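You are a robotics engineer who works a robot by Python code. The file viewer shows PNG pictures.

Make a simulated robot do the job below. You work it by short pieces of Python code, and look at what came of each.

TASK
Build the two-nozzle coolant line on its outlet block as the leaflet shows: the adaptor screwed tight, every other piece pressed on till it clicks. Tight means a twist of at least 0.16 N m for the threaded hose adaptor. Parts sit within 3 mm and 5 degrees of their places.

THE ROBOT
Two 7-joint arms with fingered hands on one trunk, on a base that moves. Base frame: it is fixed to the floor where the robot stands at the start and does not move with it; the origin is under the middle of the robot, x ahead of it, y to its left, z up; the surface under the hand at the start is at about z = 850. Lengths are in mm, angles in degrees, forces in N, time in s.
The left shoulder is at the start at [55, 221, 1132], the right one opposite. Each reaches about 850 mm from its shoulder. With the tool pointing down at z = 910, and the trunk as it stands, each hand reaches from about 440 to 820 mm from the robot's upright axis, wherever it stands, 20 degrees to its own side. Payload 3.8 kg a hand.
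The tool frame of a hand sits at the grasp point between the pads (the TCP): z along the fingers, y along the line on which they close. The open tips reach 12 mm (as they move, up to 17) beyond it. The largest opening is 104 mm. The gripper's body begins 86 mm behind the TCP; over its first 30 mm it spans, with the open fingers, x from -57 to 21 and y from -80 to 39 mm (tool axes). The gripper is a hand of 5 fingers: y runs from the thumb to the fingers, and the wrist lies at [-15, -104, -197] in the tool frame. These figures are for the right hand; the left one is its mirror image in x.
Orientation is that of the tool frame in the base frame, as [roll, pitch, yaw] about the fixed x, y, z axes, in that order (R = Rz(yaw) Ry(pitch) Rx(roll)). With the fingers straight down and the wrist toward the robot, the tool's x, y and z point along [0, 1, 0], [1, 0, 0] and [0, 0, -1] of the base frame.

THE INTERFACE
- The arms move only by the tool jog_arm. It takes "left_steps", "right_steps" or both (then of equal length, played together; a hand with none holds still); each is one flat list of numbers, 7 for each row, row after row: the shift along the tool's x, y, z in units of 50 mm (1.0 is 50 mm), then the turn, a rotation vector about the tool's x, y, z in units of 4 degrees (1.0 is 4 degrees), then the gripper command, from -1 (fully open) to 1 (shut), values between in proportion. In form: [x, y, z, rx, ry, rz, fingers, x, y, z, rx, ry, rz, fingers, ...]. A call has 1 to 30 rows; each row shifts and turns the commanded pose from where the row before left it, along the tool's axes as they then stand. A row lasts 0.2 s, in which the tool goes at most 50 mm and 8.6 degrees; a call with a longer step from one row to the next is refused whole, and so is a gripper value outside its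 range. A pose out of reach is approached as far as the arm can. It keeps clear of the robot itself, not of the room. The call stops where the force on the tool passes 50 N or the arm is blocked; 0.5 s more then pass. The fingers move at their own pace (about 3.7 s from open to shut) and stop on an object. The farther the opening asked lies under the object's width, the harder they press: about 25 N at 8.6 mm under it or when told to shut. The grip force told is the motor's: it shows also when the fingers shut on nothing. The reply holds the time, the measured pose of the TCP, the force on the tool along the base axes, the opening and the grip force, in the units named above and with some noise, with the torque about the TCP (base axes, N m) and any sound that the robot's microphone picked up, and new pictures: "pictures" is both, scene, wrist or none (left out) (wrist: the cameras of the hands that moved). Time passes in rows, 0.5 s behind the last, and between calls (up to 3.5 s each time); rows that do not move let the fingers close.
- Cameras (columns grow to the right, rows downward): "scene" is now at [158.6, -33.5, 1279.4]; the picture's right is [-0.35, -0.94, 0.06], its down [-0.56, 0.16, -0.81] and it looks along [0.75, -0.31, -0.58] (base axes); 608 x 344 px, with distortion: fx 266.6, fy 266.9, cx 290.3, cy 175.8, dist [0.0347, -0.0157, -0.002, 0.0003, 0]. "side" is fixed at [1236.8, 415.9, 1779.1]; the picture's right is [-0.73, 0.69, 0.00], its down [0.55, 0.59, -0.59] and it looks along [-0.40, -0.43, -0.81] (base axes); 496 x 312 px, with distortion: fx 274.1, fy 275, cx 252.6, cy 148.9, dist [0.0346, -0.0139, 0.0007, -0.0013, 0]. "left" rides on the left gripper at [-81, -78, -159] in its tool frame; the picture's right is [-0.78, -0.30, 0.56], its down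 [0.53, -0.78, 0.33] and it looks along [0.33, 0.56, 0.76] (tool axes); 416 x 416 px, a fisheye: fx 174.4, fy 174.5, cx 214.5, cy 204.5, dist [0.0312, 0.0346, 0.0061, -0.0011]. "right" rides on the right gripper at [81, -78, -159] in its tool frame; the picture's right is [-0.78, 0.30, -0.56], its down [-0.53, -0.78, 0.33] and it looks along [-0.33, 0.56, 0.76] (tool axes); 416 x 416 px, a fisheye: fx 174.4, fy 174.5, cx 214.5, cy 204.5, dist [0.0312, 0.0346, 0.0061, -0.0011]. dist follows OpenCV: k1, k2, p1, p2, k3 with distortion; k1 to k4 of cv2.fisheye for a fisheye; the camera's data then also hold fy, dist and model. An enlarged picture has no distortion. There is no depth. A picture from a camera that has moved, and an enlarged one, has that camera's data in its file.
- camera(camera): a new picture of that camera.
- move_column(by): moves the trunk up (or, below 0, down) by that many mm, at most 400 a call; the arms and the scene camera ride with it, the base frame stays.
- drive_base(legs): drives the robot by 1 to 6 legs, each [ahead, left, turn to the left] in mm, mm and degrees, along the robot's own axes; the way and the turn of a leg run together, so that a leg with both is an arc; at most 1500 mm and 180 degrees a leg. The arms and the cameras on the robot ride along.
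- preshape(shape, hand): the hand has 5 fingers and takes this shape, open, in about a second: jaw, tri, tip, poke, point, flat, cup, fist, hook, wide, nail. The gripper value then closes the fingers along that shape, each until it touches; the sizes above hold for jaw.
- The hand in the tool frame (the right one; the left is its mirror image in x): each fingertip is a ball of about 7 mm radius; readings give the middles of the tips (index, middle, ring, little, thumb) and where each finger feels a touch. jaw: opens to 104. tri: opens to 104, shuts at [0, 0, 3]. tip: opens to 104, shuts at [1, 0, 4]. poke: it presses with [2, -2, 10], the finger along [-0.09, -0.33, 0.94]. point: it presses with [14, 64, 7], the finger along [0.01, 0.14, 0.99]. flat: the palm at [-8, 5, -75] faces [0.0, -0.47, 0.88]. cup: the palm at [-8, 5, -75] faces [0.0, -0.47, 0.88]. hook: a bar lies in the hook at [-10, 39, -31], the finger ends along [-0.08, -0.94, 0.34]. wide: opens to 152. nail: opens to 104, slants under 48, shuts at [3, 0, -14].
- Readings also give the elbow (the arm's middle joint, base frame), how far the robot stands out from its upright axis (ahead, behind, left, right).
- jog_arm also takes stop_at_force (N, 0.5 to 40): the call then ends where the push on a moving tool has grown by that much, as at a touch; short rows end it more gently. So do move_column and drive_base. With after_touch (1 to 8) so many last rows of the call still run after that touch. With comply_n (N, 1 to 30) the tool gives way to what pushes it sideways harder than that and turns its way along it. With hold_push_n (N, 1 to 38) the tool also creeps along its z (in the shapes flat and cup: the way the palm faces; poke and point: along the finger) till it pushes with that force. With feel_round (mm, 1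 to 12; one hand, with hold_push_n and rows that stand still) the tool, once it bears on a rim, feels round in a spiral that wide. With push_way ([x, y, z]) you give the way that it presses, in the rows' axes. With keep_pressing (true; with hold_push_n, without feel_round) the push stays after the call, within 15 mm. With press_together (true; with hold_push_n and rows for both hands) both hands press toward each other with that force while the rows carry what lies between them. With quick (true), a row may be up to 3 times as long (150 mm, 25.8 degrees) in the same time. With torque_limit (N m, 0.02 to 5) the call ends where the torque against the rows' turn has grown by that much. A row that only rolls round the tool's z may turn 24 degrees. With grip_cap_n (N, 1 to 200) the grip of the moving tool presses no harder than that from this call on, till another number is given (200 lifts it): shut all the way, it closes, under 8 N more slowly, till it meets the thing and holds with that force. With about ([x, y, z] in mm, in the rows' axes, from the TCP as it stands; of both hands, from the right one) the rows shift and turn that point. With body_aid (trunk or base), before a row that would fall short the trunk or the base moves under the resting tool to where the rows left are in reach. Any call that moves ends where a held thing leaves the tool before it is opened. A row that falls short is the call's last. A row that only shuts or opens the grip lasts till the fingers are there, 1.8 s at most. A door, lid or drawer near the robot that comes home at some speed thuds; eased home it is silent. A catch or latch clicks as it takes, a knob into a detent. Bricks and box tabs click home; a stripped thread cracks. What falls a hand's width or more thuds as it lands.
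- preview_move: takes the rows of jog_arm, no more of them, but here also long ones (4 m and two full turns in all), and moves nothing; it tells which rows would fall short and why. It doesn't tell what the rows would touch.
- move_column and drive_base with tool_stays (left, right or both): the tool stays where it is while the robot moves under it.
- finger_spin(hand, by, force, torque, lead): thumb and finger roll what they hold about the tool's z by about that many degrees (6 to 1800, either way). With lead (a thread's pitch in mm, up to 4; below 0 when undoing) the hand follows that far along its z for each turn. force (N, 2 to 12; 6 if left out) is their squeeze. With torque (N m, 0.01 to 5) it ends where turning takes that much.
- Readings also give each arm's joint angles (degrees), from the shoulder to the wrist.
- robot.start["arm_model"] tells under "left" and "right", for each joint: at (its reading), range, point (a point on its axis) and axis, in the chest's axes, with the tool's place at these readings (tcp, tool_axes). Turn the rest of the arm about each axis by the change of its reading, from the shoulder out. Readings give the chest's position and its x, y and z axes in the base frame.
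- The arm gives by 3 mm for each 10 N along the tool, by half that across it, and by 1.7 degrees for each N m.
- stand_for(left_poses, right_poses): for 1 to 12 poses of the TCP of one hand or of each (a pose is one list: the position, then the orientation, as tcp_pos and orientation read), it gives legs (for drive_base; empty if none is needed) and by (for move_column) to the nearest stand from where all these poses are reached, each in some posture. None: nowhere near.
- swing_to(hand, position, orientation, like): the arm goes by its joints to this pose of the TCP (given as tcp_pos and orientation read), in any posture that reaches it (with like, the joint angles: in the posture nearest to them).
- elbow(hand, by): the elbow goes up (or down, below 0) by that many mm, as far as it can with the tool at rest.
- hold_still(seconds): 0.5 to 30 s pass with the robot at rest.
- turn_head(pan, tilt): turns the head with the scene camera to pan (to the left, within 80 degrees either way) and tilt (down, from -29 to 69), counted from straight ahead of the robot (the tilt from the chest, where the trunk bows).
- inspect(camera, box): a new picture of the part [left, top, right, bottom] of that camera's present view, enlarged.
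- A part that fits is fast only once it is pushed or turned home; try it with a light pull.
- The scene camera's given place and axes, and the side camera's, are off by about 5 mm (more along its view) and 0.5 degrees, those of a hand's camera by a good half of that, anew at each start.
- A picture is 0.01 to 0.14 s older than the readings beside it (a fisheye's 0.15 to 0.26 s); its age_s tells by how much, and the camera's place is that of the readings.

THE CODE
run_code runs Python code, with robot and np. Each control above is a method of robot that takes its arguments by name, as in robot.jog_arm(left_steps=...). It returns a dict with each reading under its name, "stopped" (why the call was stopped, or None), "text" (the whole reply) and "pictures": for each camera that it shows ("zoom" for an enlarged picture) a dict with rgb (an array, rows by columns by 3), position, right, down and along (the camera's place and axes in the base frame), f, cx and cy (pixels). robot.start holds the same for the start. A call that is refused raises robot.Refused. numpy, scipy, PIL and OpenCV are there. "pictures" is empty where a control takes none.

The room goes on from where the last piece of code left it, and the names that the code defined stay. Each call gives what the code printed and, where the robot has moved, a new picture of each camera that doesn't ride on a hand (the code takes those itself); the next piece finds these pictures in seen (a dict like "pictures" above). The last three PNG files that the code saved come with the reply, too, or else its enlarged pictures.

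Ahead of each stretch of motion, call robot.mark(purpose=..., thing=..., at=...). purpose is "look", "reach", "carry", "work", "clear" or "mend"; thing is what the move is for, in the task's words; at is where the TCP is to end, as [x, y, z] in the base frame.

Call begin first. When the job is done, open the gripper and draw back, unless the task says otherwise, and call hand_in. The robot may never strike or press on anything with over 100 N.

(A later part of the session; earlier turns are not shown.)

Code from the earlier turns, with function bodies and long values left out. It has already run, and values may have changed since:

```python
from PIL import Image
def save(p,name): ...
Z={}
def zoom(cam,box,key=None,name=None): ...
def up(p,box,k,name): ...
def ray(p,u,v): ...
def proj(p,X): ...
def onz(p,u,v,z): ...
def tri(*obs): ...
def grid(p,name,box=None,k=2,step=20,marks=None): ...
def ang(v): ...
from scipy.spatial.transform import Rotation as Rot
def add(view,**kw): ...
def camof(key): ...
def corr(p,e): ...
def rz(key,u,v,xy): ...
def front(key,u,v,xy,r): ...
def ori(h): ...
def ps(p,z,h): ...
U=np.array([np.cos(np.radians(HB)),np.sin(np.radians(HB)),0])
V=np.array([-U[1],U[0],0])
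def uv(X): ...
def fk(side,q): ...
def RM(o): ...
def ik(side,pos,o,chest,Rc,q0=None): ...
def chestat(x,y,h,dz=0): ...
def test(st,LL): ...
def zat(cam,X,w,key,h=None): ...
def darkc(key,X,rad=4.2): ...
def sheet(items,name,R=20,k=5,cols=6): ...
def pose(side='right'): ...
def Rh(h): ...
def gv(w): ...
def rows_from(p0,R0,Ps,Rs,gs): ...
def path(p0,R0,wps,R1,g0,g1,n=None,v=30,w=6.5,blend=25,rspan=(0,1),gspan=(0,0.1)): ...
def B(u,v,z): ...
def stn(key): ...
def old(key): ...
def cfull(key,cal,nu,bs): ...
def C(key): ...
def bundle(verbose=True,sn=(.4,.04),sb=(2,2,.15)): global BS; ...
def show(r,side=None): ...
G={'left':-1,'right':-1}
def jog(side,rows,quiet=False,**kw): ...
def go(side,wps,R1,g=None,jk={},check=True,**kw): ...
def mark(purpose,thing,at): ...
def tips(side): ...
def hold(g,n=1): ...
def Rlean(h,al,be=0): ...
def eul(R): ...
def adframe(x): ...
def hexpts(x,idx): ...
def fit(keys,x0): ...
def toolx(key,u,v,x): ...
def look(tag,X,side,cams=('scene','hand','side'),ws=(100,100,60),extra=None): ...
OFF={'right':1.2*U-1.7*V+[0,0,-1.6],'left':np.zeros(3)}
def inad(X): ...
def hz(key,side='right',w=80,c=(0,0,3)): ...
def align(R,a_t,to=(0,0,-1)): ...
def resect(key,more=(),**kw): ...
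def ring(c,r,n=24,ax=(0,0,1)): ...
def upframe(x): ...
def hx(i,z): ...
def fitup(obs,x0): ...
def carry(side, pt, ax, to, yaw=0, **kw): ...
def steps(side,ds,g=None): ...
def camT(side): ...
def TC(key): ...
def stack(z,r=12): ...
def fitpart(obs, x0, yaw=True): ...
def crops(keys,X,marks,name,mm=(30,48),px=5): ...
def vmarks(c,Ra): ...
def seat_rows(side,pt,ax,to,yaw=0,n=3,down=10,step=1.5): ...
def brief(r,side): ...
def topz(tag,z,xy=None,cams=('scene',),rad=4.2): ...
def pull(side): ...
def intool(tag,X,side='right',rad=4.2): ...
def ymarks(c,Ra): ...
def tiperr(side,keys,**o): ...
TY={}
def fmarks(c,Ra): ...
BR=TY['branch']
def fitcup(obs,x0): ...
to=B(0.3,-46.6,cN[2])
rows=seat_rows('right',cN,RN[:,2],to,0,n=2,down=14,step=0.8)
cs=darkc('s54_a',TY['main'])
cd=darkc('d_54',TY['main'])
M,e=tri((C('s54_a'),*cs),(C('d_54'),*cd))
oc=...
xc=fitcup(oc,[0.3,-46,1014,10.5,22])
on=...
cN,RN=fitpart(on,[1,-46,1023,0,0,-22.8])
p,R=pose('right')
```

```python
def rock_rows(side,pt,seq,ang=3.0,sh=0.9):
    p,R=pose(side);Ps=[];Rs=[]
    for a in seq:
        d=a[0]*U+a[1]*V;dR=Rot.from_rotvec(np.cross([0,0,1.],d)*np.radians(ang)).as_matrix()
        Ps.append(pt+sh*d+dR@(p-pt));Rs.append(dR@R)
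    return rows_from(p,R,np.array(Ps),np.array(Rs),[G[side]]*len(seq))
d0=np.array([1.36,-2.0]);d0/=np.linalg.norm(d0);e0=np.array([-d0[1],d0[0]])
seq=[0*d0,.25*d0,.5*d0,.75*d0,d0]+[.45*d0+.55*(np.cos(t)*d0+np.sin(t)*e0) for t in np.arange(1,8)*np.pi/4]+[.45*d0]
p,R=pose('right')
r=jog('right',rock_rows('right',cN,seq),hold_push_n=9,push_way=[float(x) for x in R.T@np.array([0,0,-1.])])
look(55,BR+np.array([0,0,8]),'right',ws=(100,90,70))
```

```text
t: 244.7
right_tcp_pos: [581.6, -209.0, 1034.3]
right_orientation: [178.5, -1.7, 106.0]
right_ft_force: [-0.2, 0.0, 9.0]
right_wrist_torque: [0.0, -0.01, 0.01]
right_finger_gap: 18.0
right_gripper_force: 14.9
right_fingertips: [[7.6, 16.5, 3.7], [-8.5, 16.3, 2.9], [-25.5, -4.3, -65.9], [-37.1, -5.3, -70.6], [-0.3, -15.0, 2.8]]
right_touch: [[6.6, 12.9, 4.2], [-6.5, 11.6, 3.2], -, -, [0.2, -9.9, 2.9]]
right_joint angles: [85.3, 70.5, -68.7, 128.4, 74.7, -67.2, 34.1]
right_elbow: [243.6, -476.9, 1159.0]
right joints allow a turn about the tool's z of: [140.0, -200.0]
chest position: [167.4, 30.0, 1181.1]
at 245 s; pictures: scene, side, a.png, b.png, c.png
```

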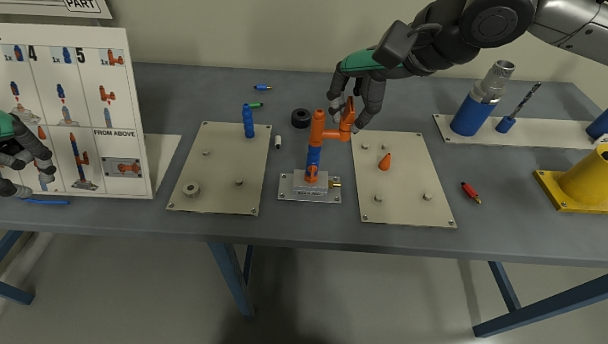

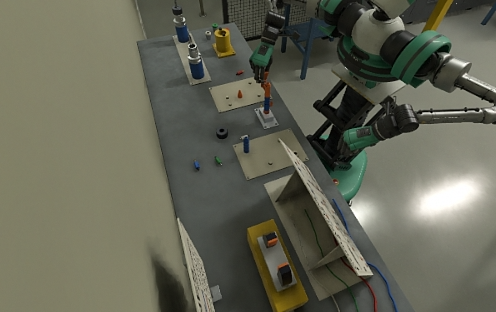

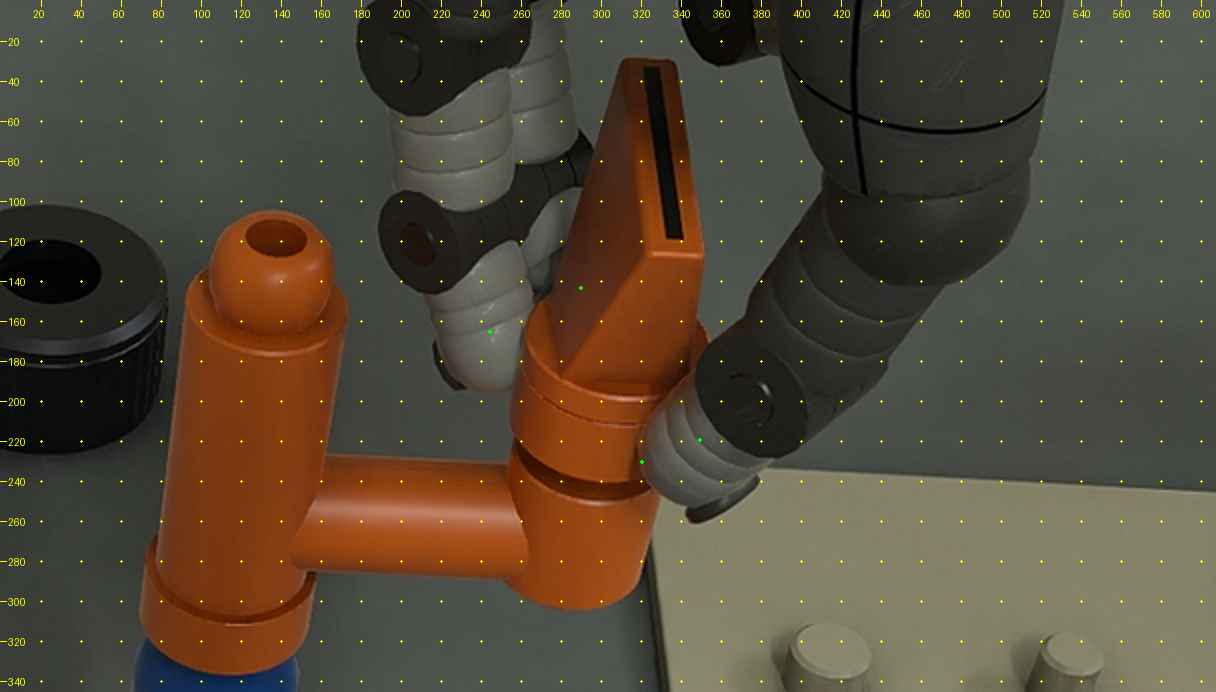

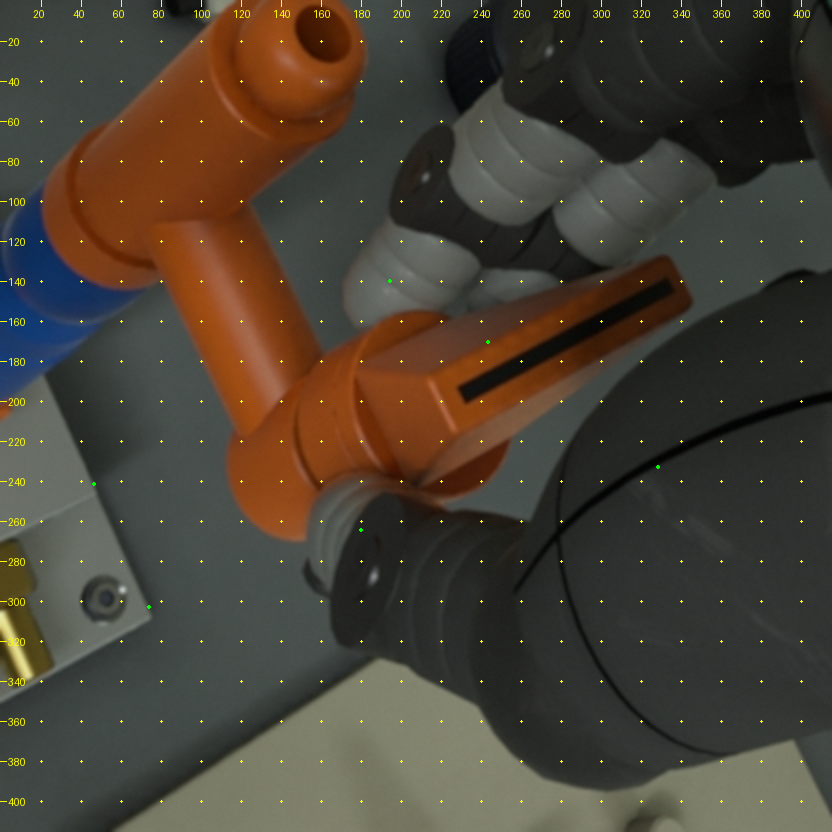

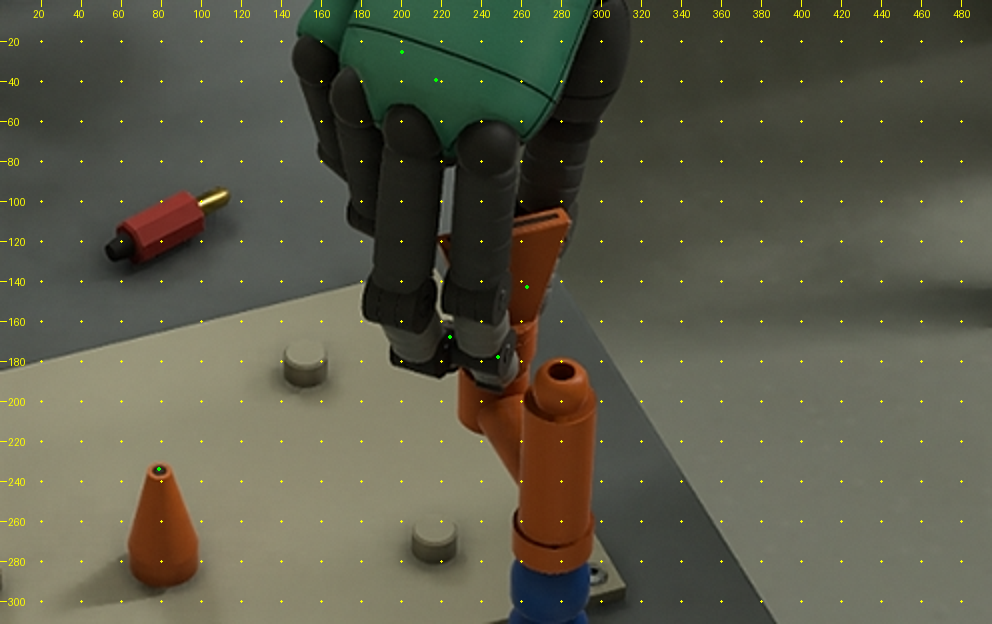

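```python
print(list(Z.keys()))
a=robot.inspect(camera='scene',box=[60,120,160,200])['pictures']['zoom']['rgb'];Image.fromarray(a).resize((a.shape[1]*2,a.shape[0]*2),Image.BICUBIC).save('a.png')
a=robot.inspect(camera='scene',box=[0,115,100,200])['pictures']['zoom']['rgb'];Image.fromarray(a).resize((a.shape[1]*2,a.shape[0]*2),Image.BICUBIC).save('b.png')
a=robot.camera(camera='left')['pictures']['left']['rgb'];Image.fromarray(a).resize((a.shape[1]*2,a.shape[0]*2),Image.BICUBIC).save('c.png')
```

```text
['s0_left', 's0_block', 's0_right', 'd_left', 'd_block', 'd_right', 'leaf', 'leaf1', 'leaf2', 'leaf3', 'leaf4', 'leaf5', 's1_left', 's1_block', 's1_right', 'l0_left', 'l0_block', 'l0_right', 'r0_left', 'r0_block', 'r0_right', 's1_av', 'l0_av', 'sleaf', 's2_left', 's2_ad', 's2_block', 's2_right', 'l2_left', 'l2_block', 'r2_block', 'r2_left', 'l3_a', 's3_a', 'l3_block', 'l3_long', 'l3_right', 'l4_a', 's4_a', 'l5_a', 's5_a', 'l6_a', 's6_a', 'r6_a', 's7_a', 'r7_a', 'l7_a', 'l7_b', 's7_b', 'r7_b', 's8_a', 'd_ad', 'l8_a', 's9_a', 'd_ad2', 'r9_a', 'r7_c', 's10_h', 'r10_h', 'd_h', 's11_a', 'r11_a', 'd_11', 'l11_a', 'd_11b', 's12_a', 'r12_a', 'd_12', 's13_a', 'r13_a', 'd_13', 's14_a', 'r14_a', 'd_14', 's15_a', 'r15_a', 'd_15', 's16_a', 'r16_a', 'd_16', 'l16_a', 's17_a', 'r17_a', 'l17_a', 'd_18', 'r18_a', 'l18_a', 'd_19', 'r19_a', 'l19_a', 's20_a', 'r20_a', 'l20_a', 's21_a', 'r21_a', 'l21_a', 's22_a', 'r22_a', 'l22_a', 's23_a', 'r23_a', 'l23_a', 's24_a', 'r24_a', 'l24_a', 's25_a', 'r25_a', 'l25_a', 's26_a', 'r26_a', 'l26_a', 's27_a', 'r27_a', 'l27_a', 's28_a', 'r28_a', 'l28_a', 's29_a', 'r29_a', 'l29_a', 'r30_a', 's31_a', 'r31_a', 'l31_a', 's32_a', 'r32_a', 'l32_a', 's33_a', 'r33_a', 'l33_a', 's34_a', 'r34_a', 'l34_a', 's34_t', 's35_t', 's36_t', 's36_a', 'r36_a', 'l36_a', 's37_a',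 'r37_a', 'l37_a', 'r38_a', 's39_a', 'r39_a', 'l39_a', 's40_a', 'r40_a', 'l40_a', 's41_a', 'r41_a', 'l41_a', 's42_a', 'r42_a', 'd_42', 'r43_a', 's44_a', 'r44_a', 'd_44', 's45_a', 'r45_a', 'l45_a', 'd_45', 'l45_b', 's46_a', 'r46_a', 'd_46', 's47_a', 'r47_a', 'd_47', 's47_y', 'd_47y', 's48_a', 'r48_a', 'd_48', 's49_a', 'r49_a', 'd_49', 's50_a', 'r50_a', 'd_50', 's51_a', 'r51_a', 'd_51', 's52_a', 'r52_a', 'd_52', 's53_a', 'r53_a', 'd_53', 's54_a', 'r54_a', 'd_54', 's55_a', 'r55_a', 'd_55']
at 245 s; pictures: a.png, b.png, c.png
```

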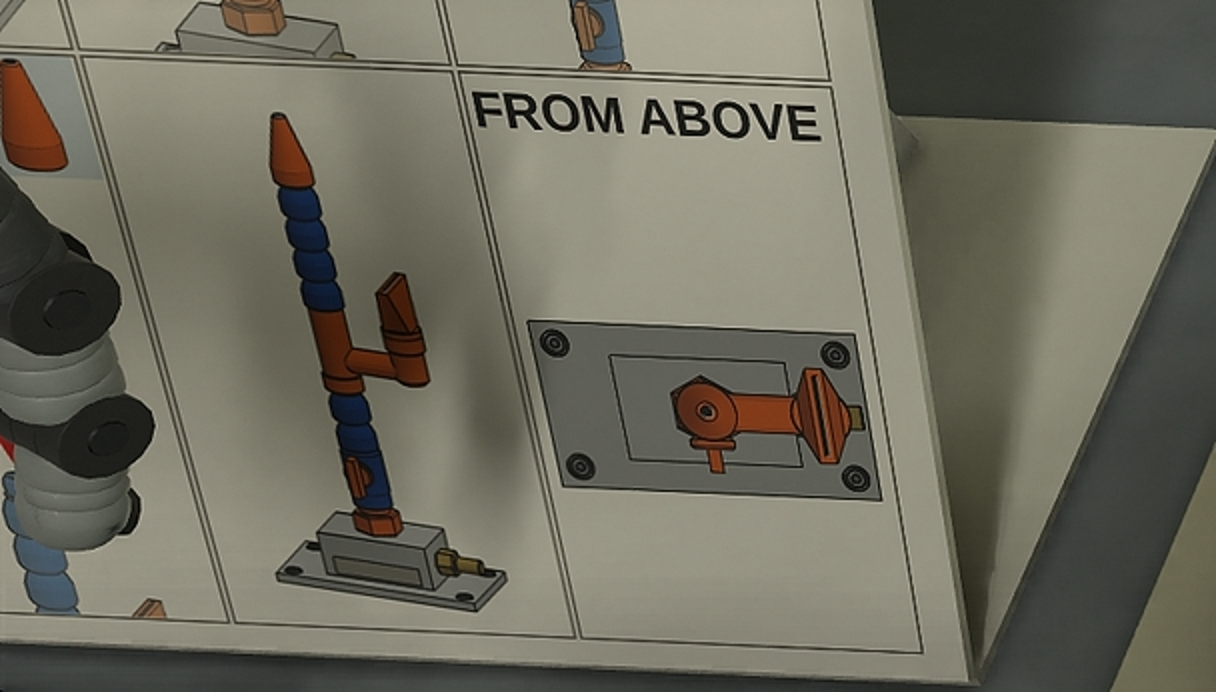

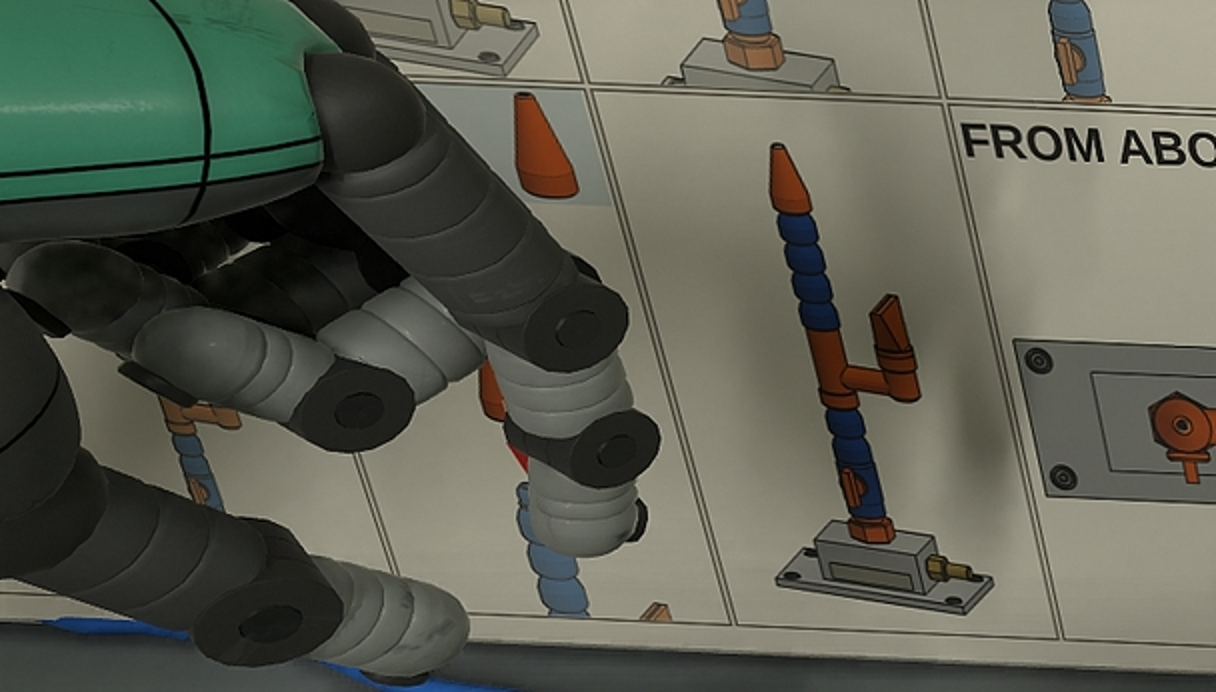

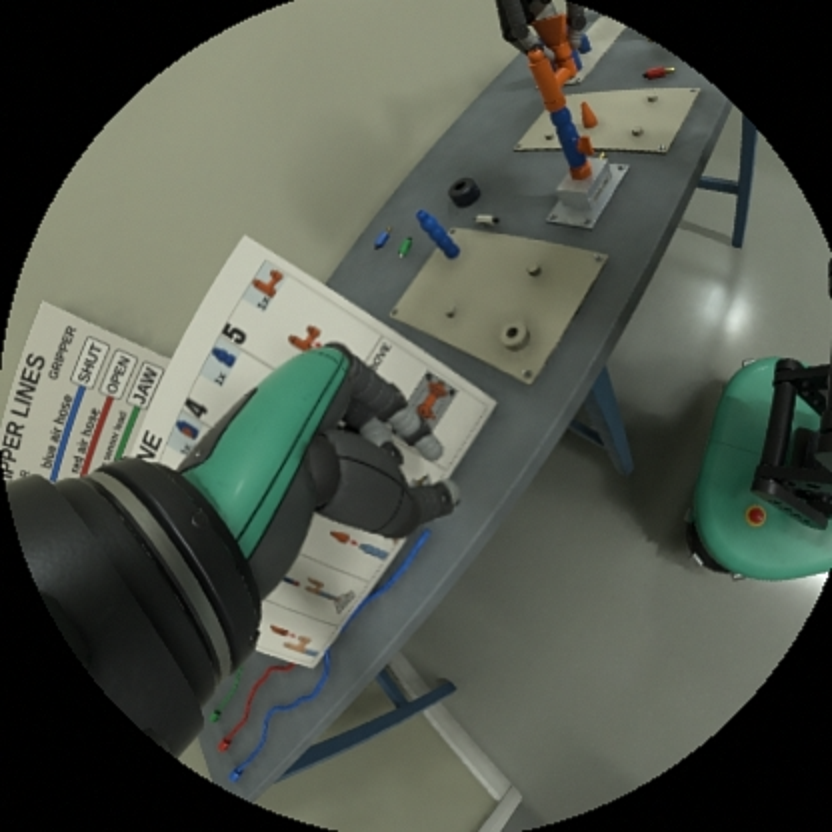

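```python
p,R=pose('right')
r=jog('right',hold(G['right'],5),hold_push_n=15,push_way=[float(x) for x in R.T@np.array([0,0,-1.])],grip_cap_n=17)
look(56,BR+np.array([0,0,8]),'right',ws=(100,90,70))
for t in(55,56):
    M,e=tri((C('s%d_a'%t),*darkc('s%d_a'%t,TY['main'])),(C('d_%d'%t),*darkc('d_%d'%t,TY['main'])));print(t,uv(M),e)
```

```text
t: 245.8
right_tcp_pos: [581.5, -208.4, 1032.0]
right_orientation: [178.3, -1.7, 106.3]
right_ft_force: [-0.7, -0.9, 13.9]
right_mean force: [-0.8, -0.35, 11.73]
right_wrist_torque: [-0.01, -0.07, -0.04]
right_finger_gap: 19.1
right_gripper_force: 16.5
right_fingertips: [[9.0, 15.8, 3.3], [-8.5, 15.8, 3.4], [-25.5, -4.3, -65.9], [-37.1, -5.3, -70.6], [-0.7, -13.6, 1.9]]
right_touch: [[5.7, 12.2, 2.8], [-7.7, 12.2, 3.2], -, -, [-1.4, -8.9, 2.6]]
right_joint angles: [84.9, 70.6, -68.8, 128.5, 74.1, -66.8, 34.3]
right_elbow: [245.8, -477.2, 1160.2]
right joints allow a turn about the tool's z of: [140.0, -200.0]
chest position: [166.2, 31.1, 1181.8]
55 [  -0.37   -0.75 1048.58] [0.39780767849972015, 0.397807678499786]
56 [  -0.3    -1.14 1048.63] [0.42404635155289633, 0.4240463515531008]
at 246 s; pictures: scene, side, a.png, b.png, c.png
```

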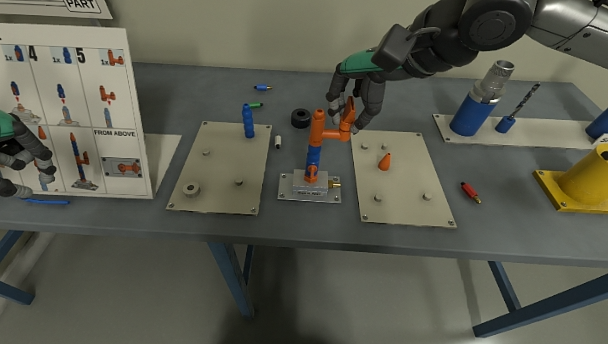

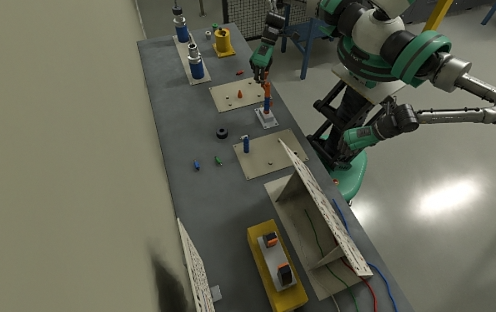

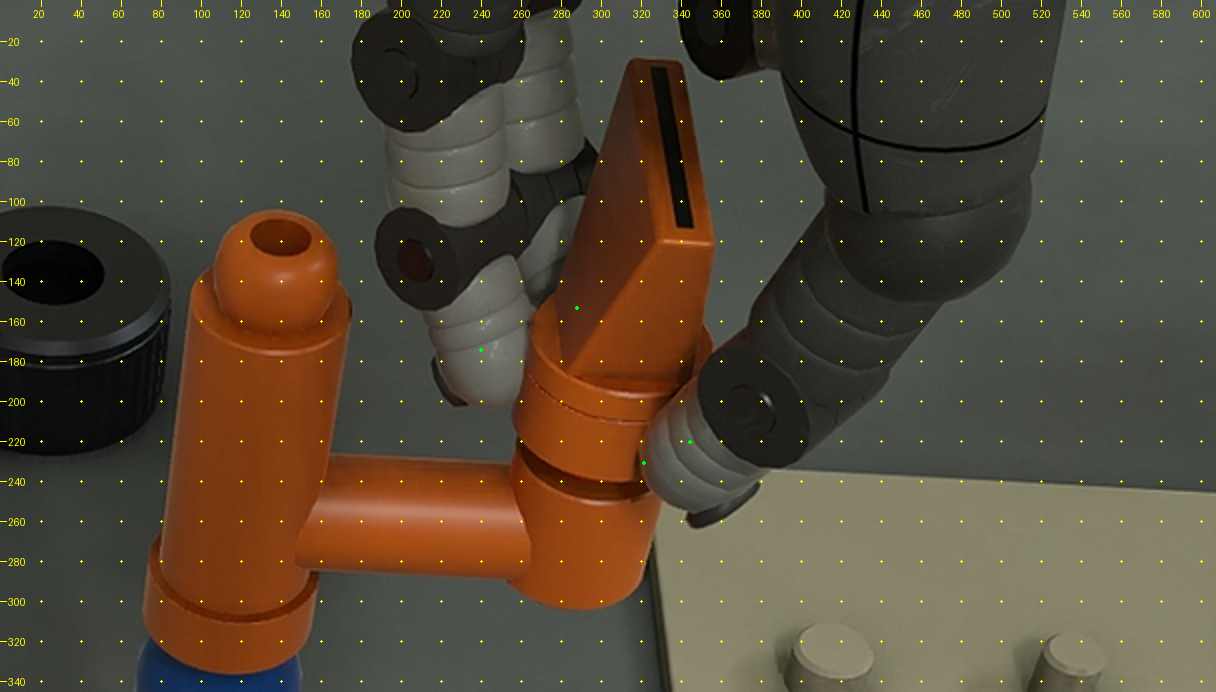

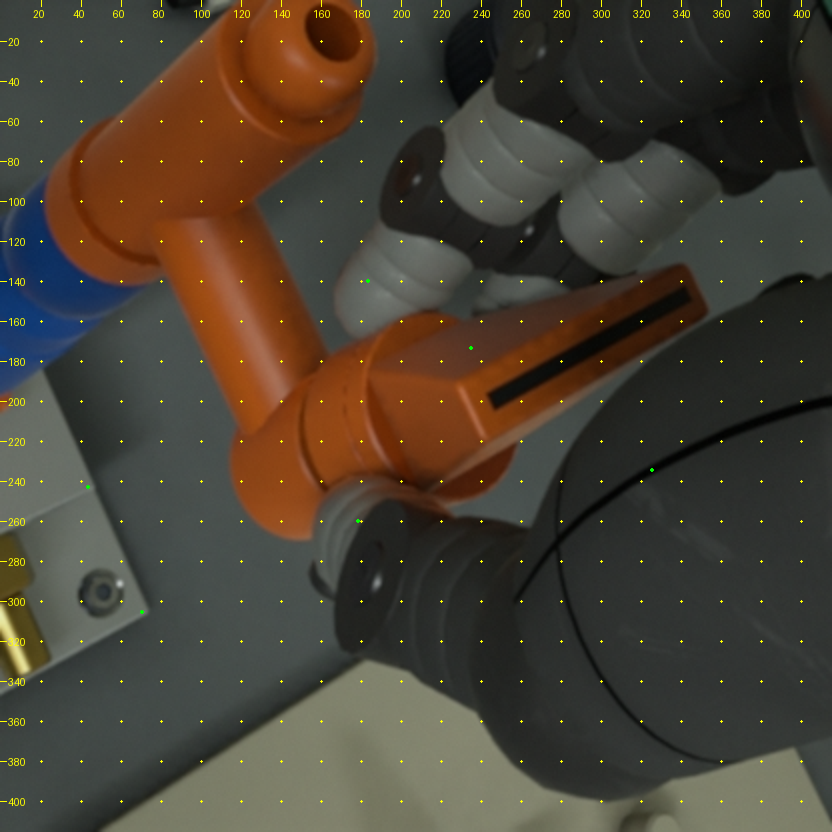

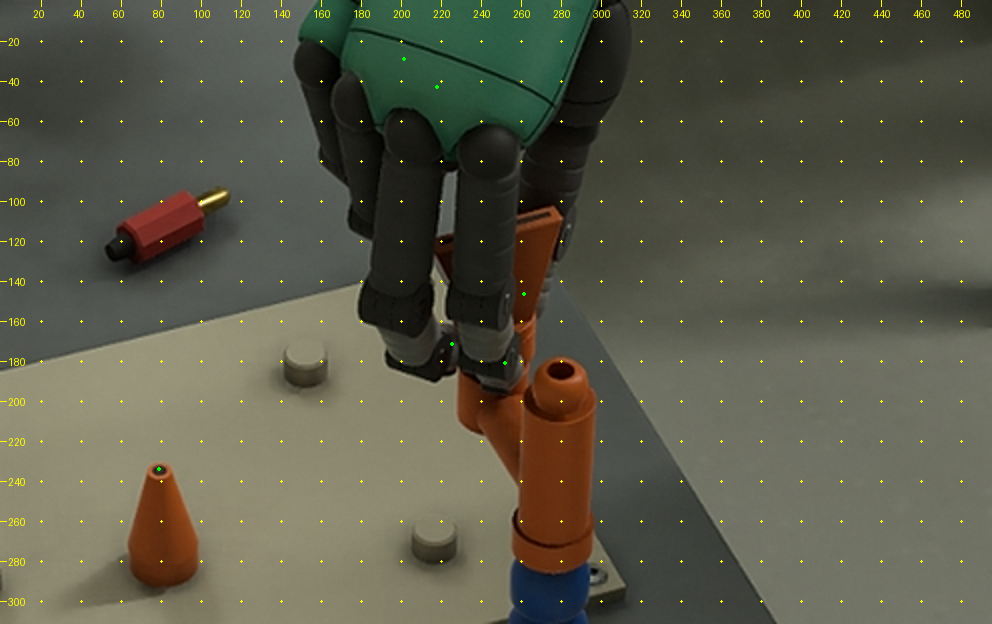

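```python
p,R=pose('right')
mark('work','flat nozzle',p+[0,0,4])
r=jog('right',steps('right',[[0,0,1.5]]*3+[[0,0,1.0]]*3+[[0,0,0]]*2),grip_cap_n=12)
look(57,BR+np.array([0,0,8]),'right',ws=(100,90,70))
for t in(57,):
    M,e=tri((C('s%d_a'%t),*darkc('s%d_a'%t,TY['main'])),(C('d_%d'%t),*darkc('d_%d'%t,TY['main'])));print(t,uv(M),e)
```

```text
t: 247.5
right_tcp_pos: [581.2, -208.6, 1032.7]
right_orientation: [178.6, -1.9, 106.3]
right_ft_force: [1.0, 1.3, 3.5]
right_mean force: [0.51, 1.66, 3.96]
right_wrist_torque: [-0.03, 0.01, -0.02]
right_finger_gap: 19.4
right_gripper_force: 12.2
right_fingertips: [[10.4, 15.9, 3.7], [-9.5, 16.6, 3.7], [-25.5, -4.3, -65.9], [-37.1, -5.3, -70.6], [0.5, -14.4, 2.2]]
right_touch: [[6.7, 12.9, 3.3], [-7.0, 12.6, 3.4], -, -, [0.1, -9.4, 3.1]]
right_joint angles: [85.0, 70.6, -68.5, 128.4, 74.8, -67.3, 34.0]
right_elbow: [244.0, -475.8, 1166.3]
right joints allow a turn about the tool's z of: [140.0, -200.0]
chest position: [166.9, 29.7, 1181.1]
57 [  -0.57   -0.6  1048.63] [0.4396118796701171, 0.43961187967013526]
at 248 s; pictures: scene, side, a.png, b.png, c.png
```

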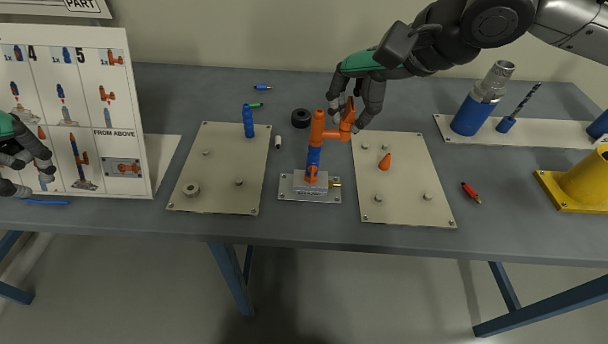

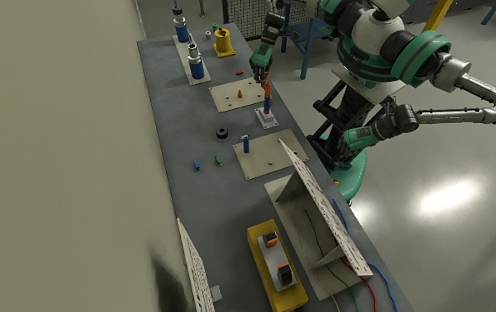

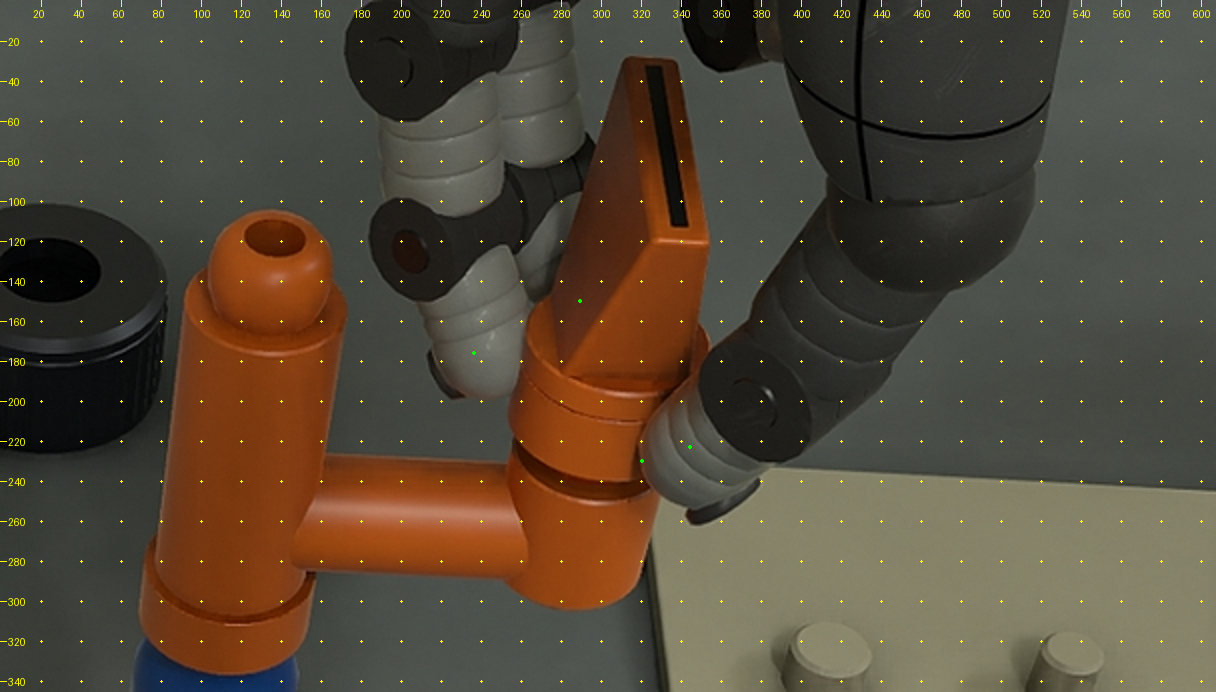

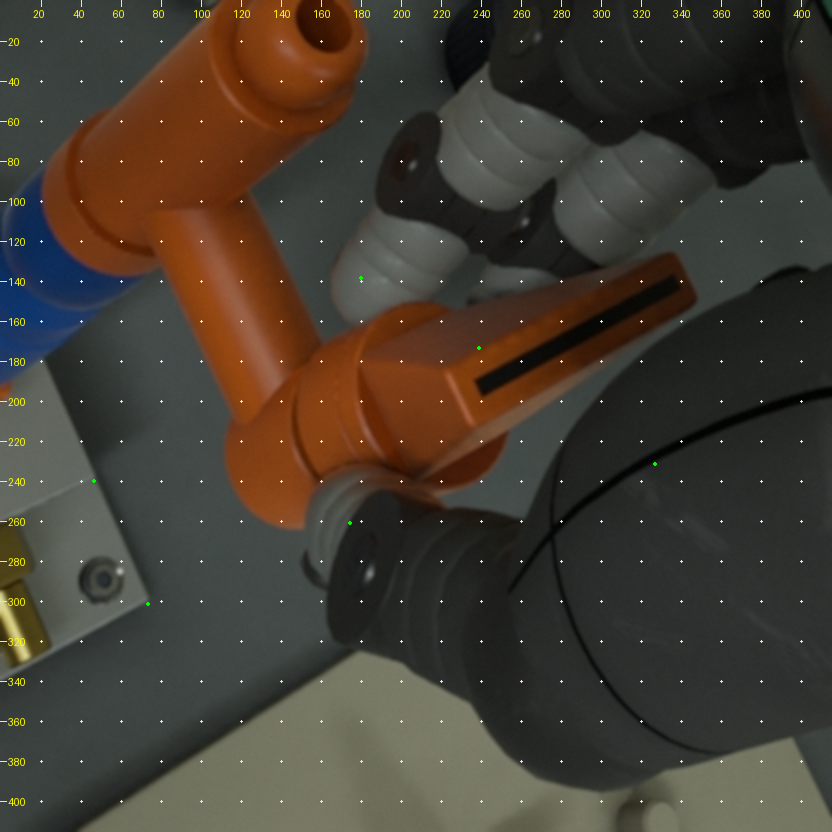

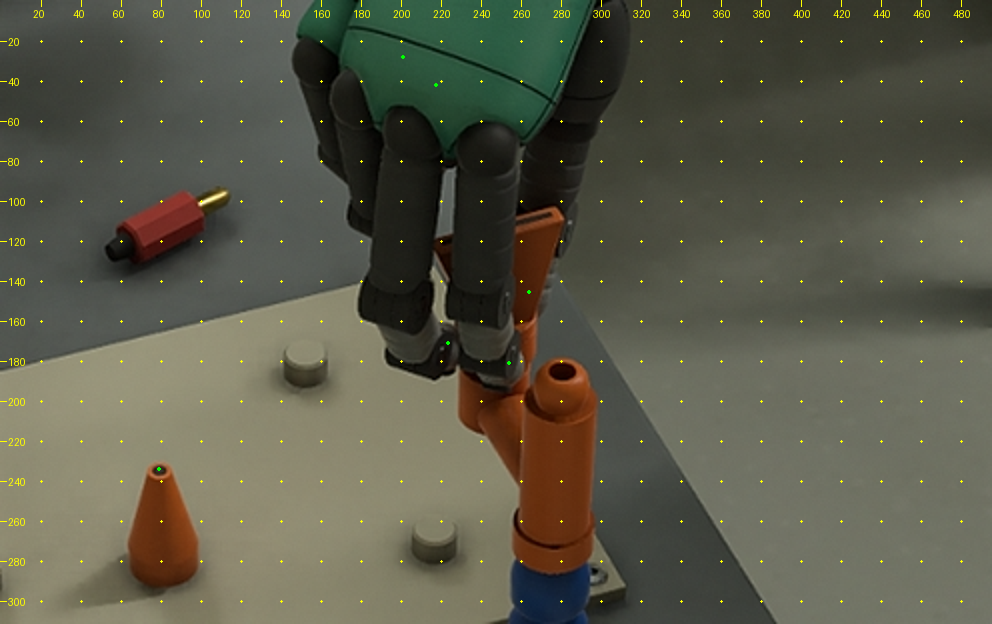

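```python
r=jog('right',steps('right',[[0,0,1.2]]*5+[[0,0,1.5]]*4),stop_at_force=7)
look(58,BR+np.array([0,0,8]),'right',ws=(100,90,70))
```

```text
t: 249.6
right_tcp_pos: [582.4, -209.2, 1037.8]
right_orientation: [178.6, -2.0, 106.2]
right_ft_force: [-0.3, 1.0, 2.9]
right_wrist_torque: [-0.01, -0.01, 0.02]
right_finger_gap: 17.9
right_gripper_force: 12.2
right_fingertips: [[9.3, 15.8, 4.4], [-9.5, 15.2, 3.7], [-25.5, -4.3, -65.9], [-37.1, -5.3, -70.6], [-0.8, -15.3, 3.2]]
right_touch: [[5.9, 13.0, 3.9], [-6.5, 12.3, 2.5], -, -, [-0.5, -9.9, 2.9]]
right_joint angles: [85.3, 70.4, -68.0, 128.2, 75.3, -67.9, 34.0]
right_elbow: [244.1, -479.9, 1164.2]
right joints allow a turn about the tool's z of: [140.0, -200.0]
chest position: [167.2, 29.4, 1181.2]
stopped in row 8 (right hand): the force on the tool changed by as much as was asked; the commanded pose now lies on the row's line, as far along as the tool got
STOPPED stopped in row 8 (right hand): the force on the tool changed by as much as was asked; the commanded pose now lies on the row's line, as far along as the tool got
at 250 s; pictures: scene, side, a.png, b.png, c.png
```

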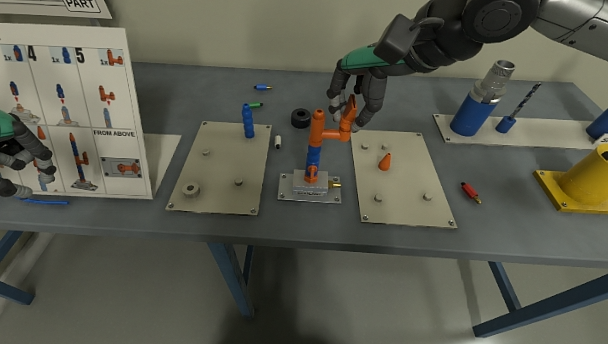

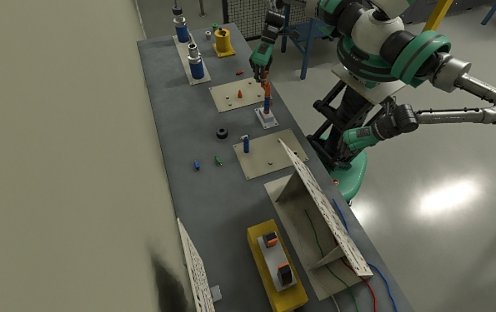

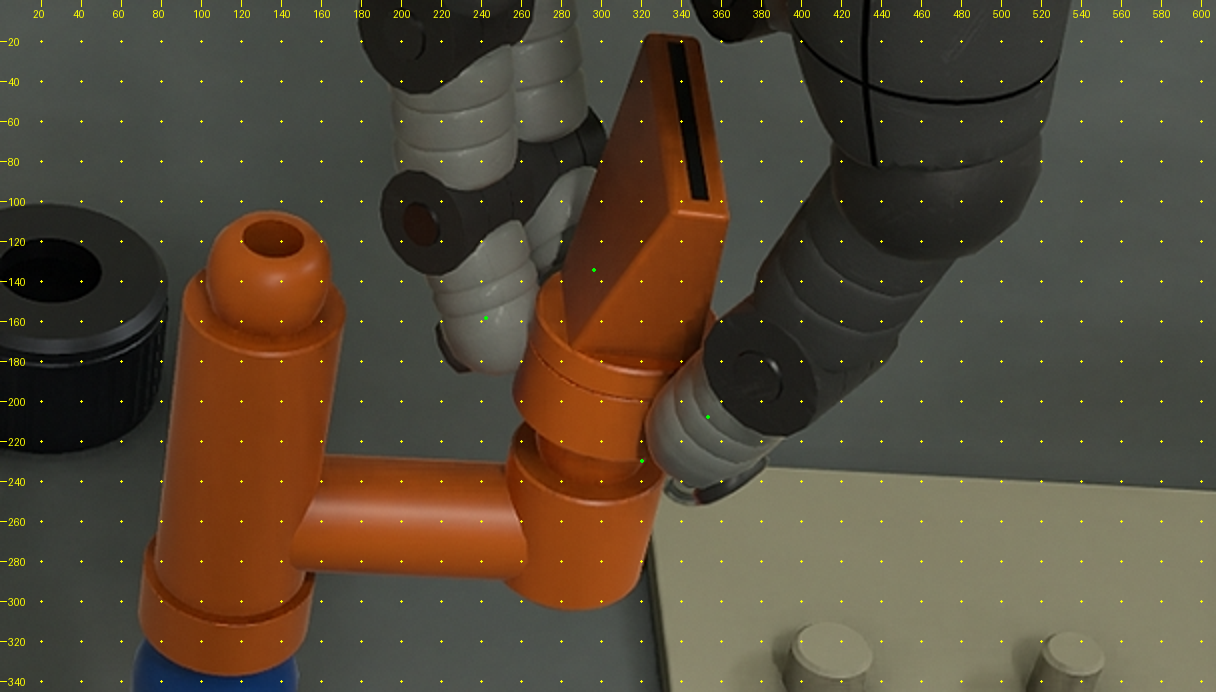

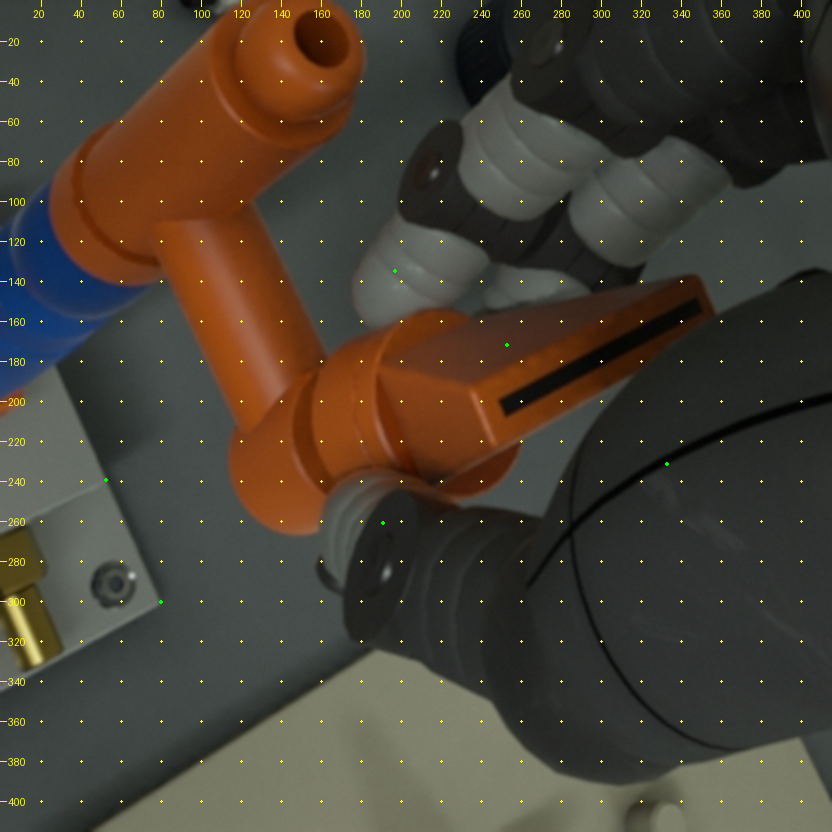

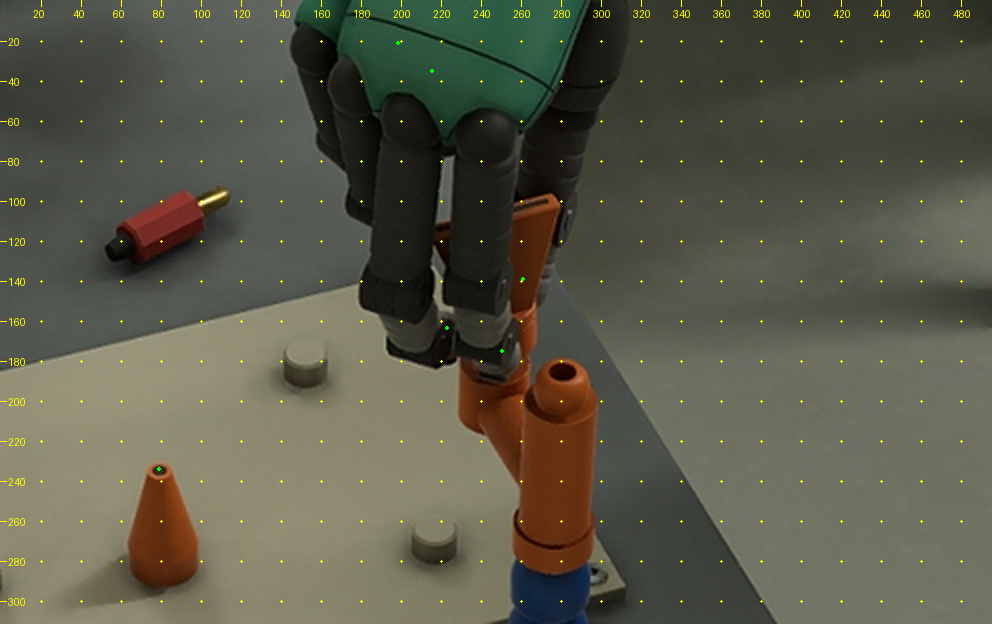

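```python
p,R=pose('right')
mark('mend','flat nozzle',p+[0,0,17])
r=go('right',[p+[0,0,19]],R,n=5)
look(59,BR+np.array([0,0,16]),'right',ws=(110,100,70))
```

```text
t: 250.8
right_tcp_pos: [582.5, -210.0, 1055.1]
right_orientation: [178.8, -1.9, 106.1]
right_ft_force: [0.1, 0.2, 0.1]
right_wrist_torque: [-0.01, 0.01, 0.0]
right_finger_gap: 18.4
right_gripper_force: 8.7
right_fingertips: [[9.3, 15.8, 4.4], [-9.5, 15.2, 3.7], [-25.5, -4.3, -65.9], [-37.1, -5.3, -70.6], [-0.8, -15.3, 3.2]]
right_touch: [[6.7, 12.5, 3.5], [-6.3, 12.1, 4.2], -, -, [0.2, -10.0, 3.5]]
right_joint angles: [86.9, 69.6, -66.4, 127.4, 77.7, -70.3, 33.5]
right_elbow: [249.4, -476.9, 1166.0]
right joints allow a turn about the tool's z of: [160.0, -190.0]
chest position: [167.1, 29.2, 1181.1]
at 251 s; pictures: scene, side, a.png, b.png, c.png
```

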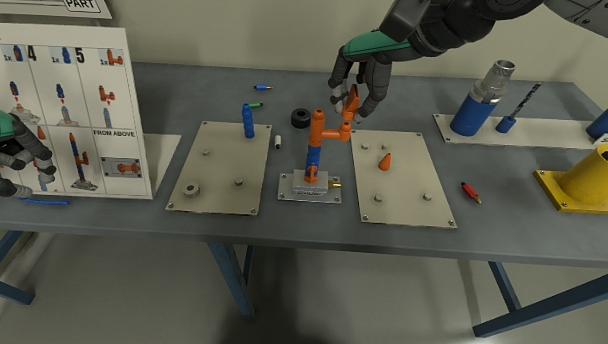

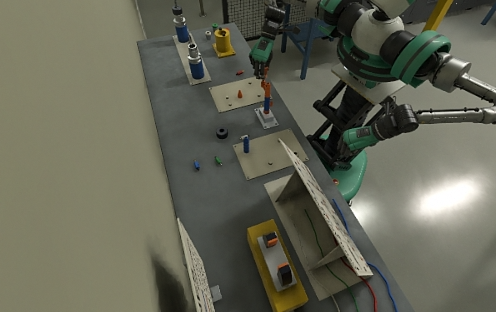

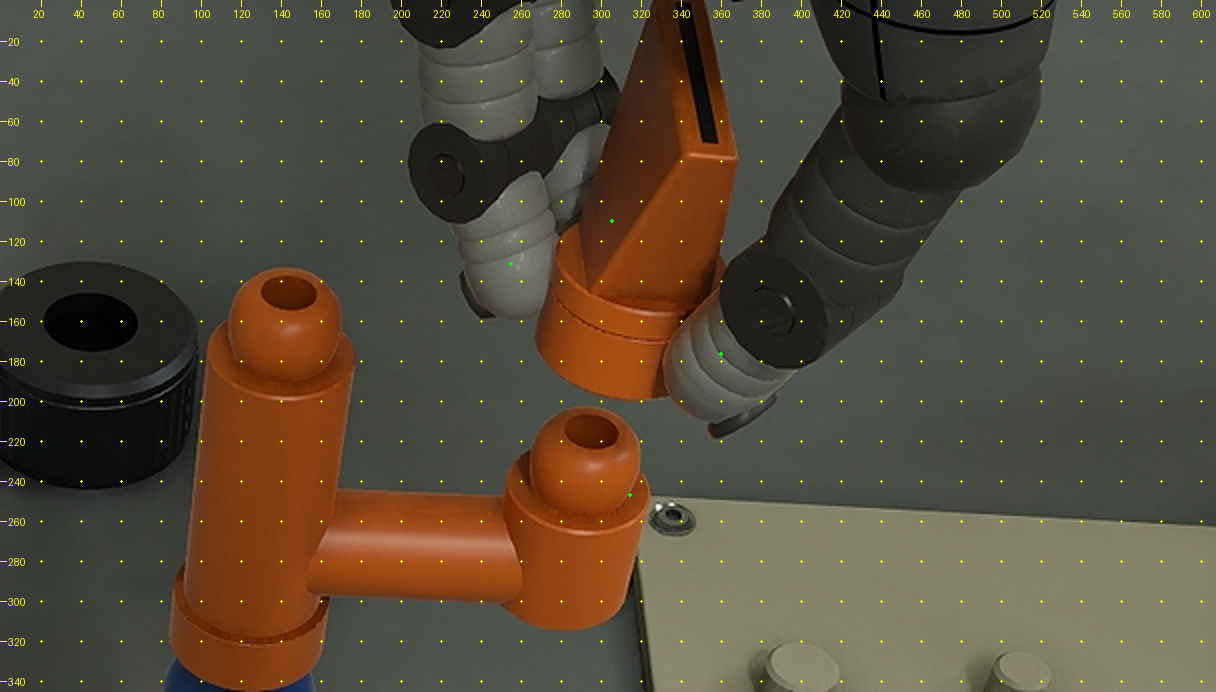

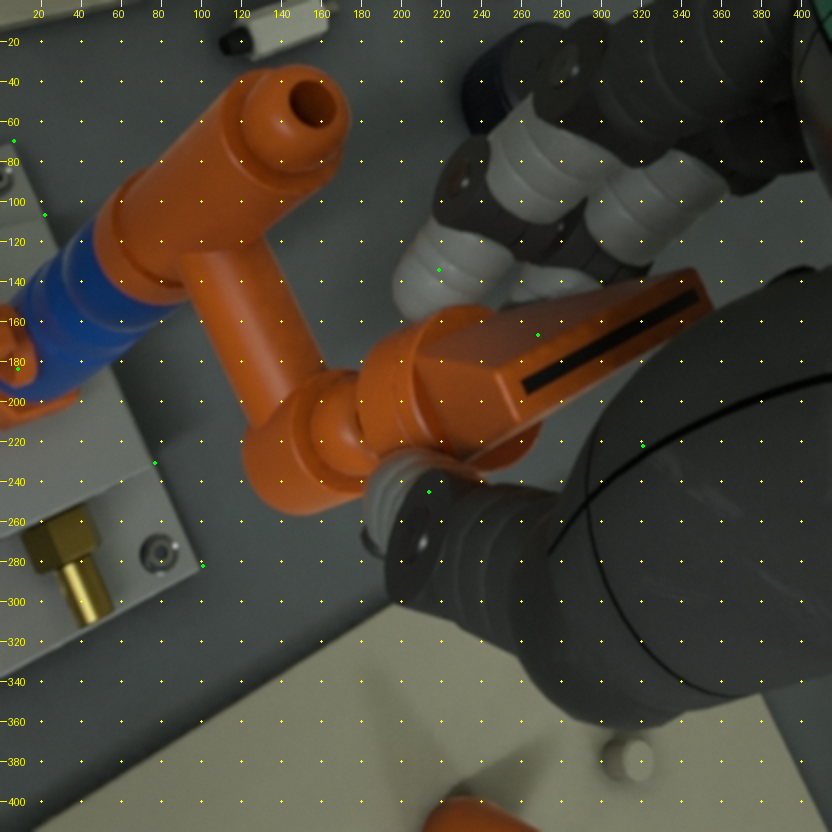

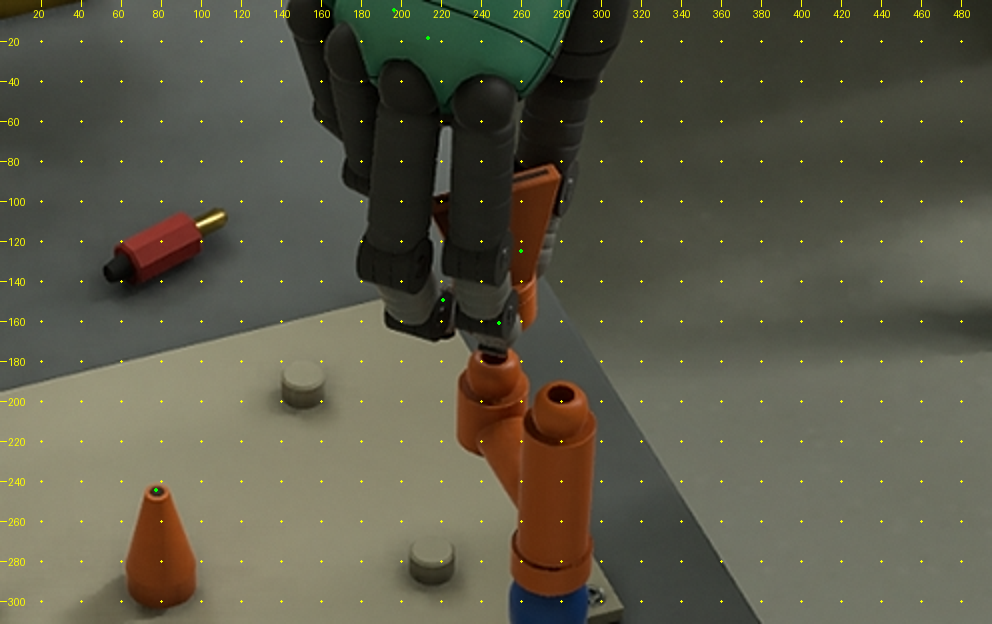

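```python
zat('scene',BR+np.array([0,0,28]),100,'s59_b',h=80)
grid(Z['s59_b'],'a.png',k=3,step=10,box=(200,0,420,Z['s59_b']['rgb'].shape[0]))
grid(Z['r59_a'],'b.png',box=(110,120,370,270),k=5,step=10)
grid(Z['d_59'],'c.png',box=(200,70,310,235),k=7,step=10)
print(Z['s59_b']['rgb'].shape)
```

```text
(346, 608, 3)
at 251 s; pictures: a.png, b.png, c.png
```

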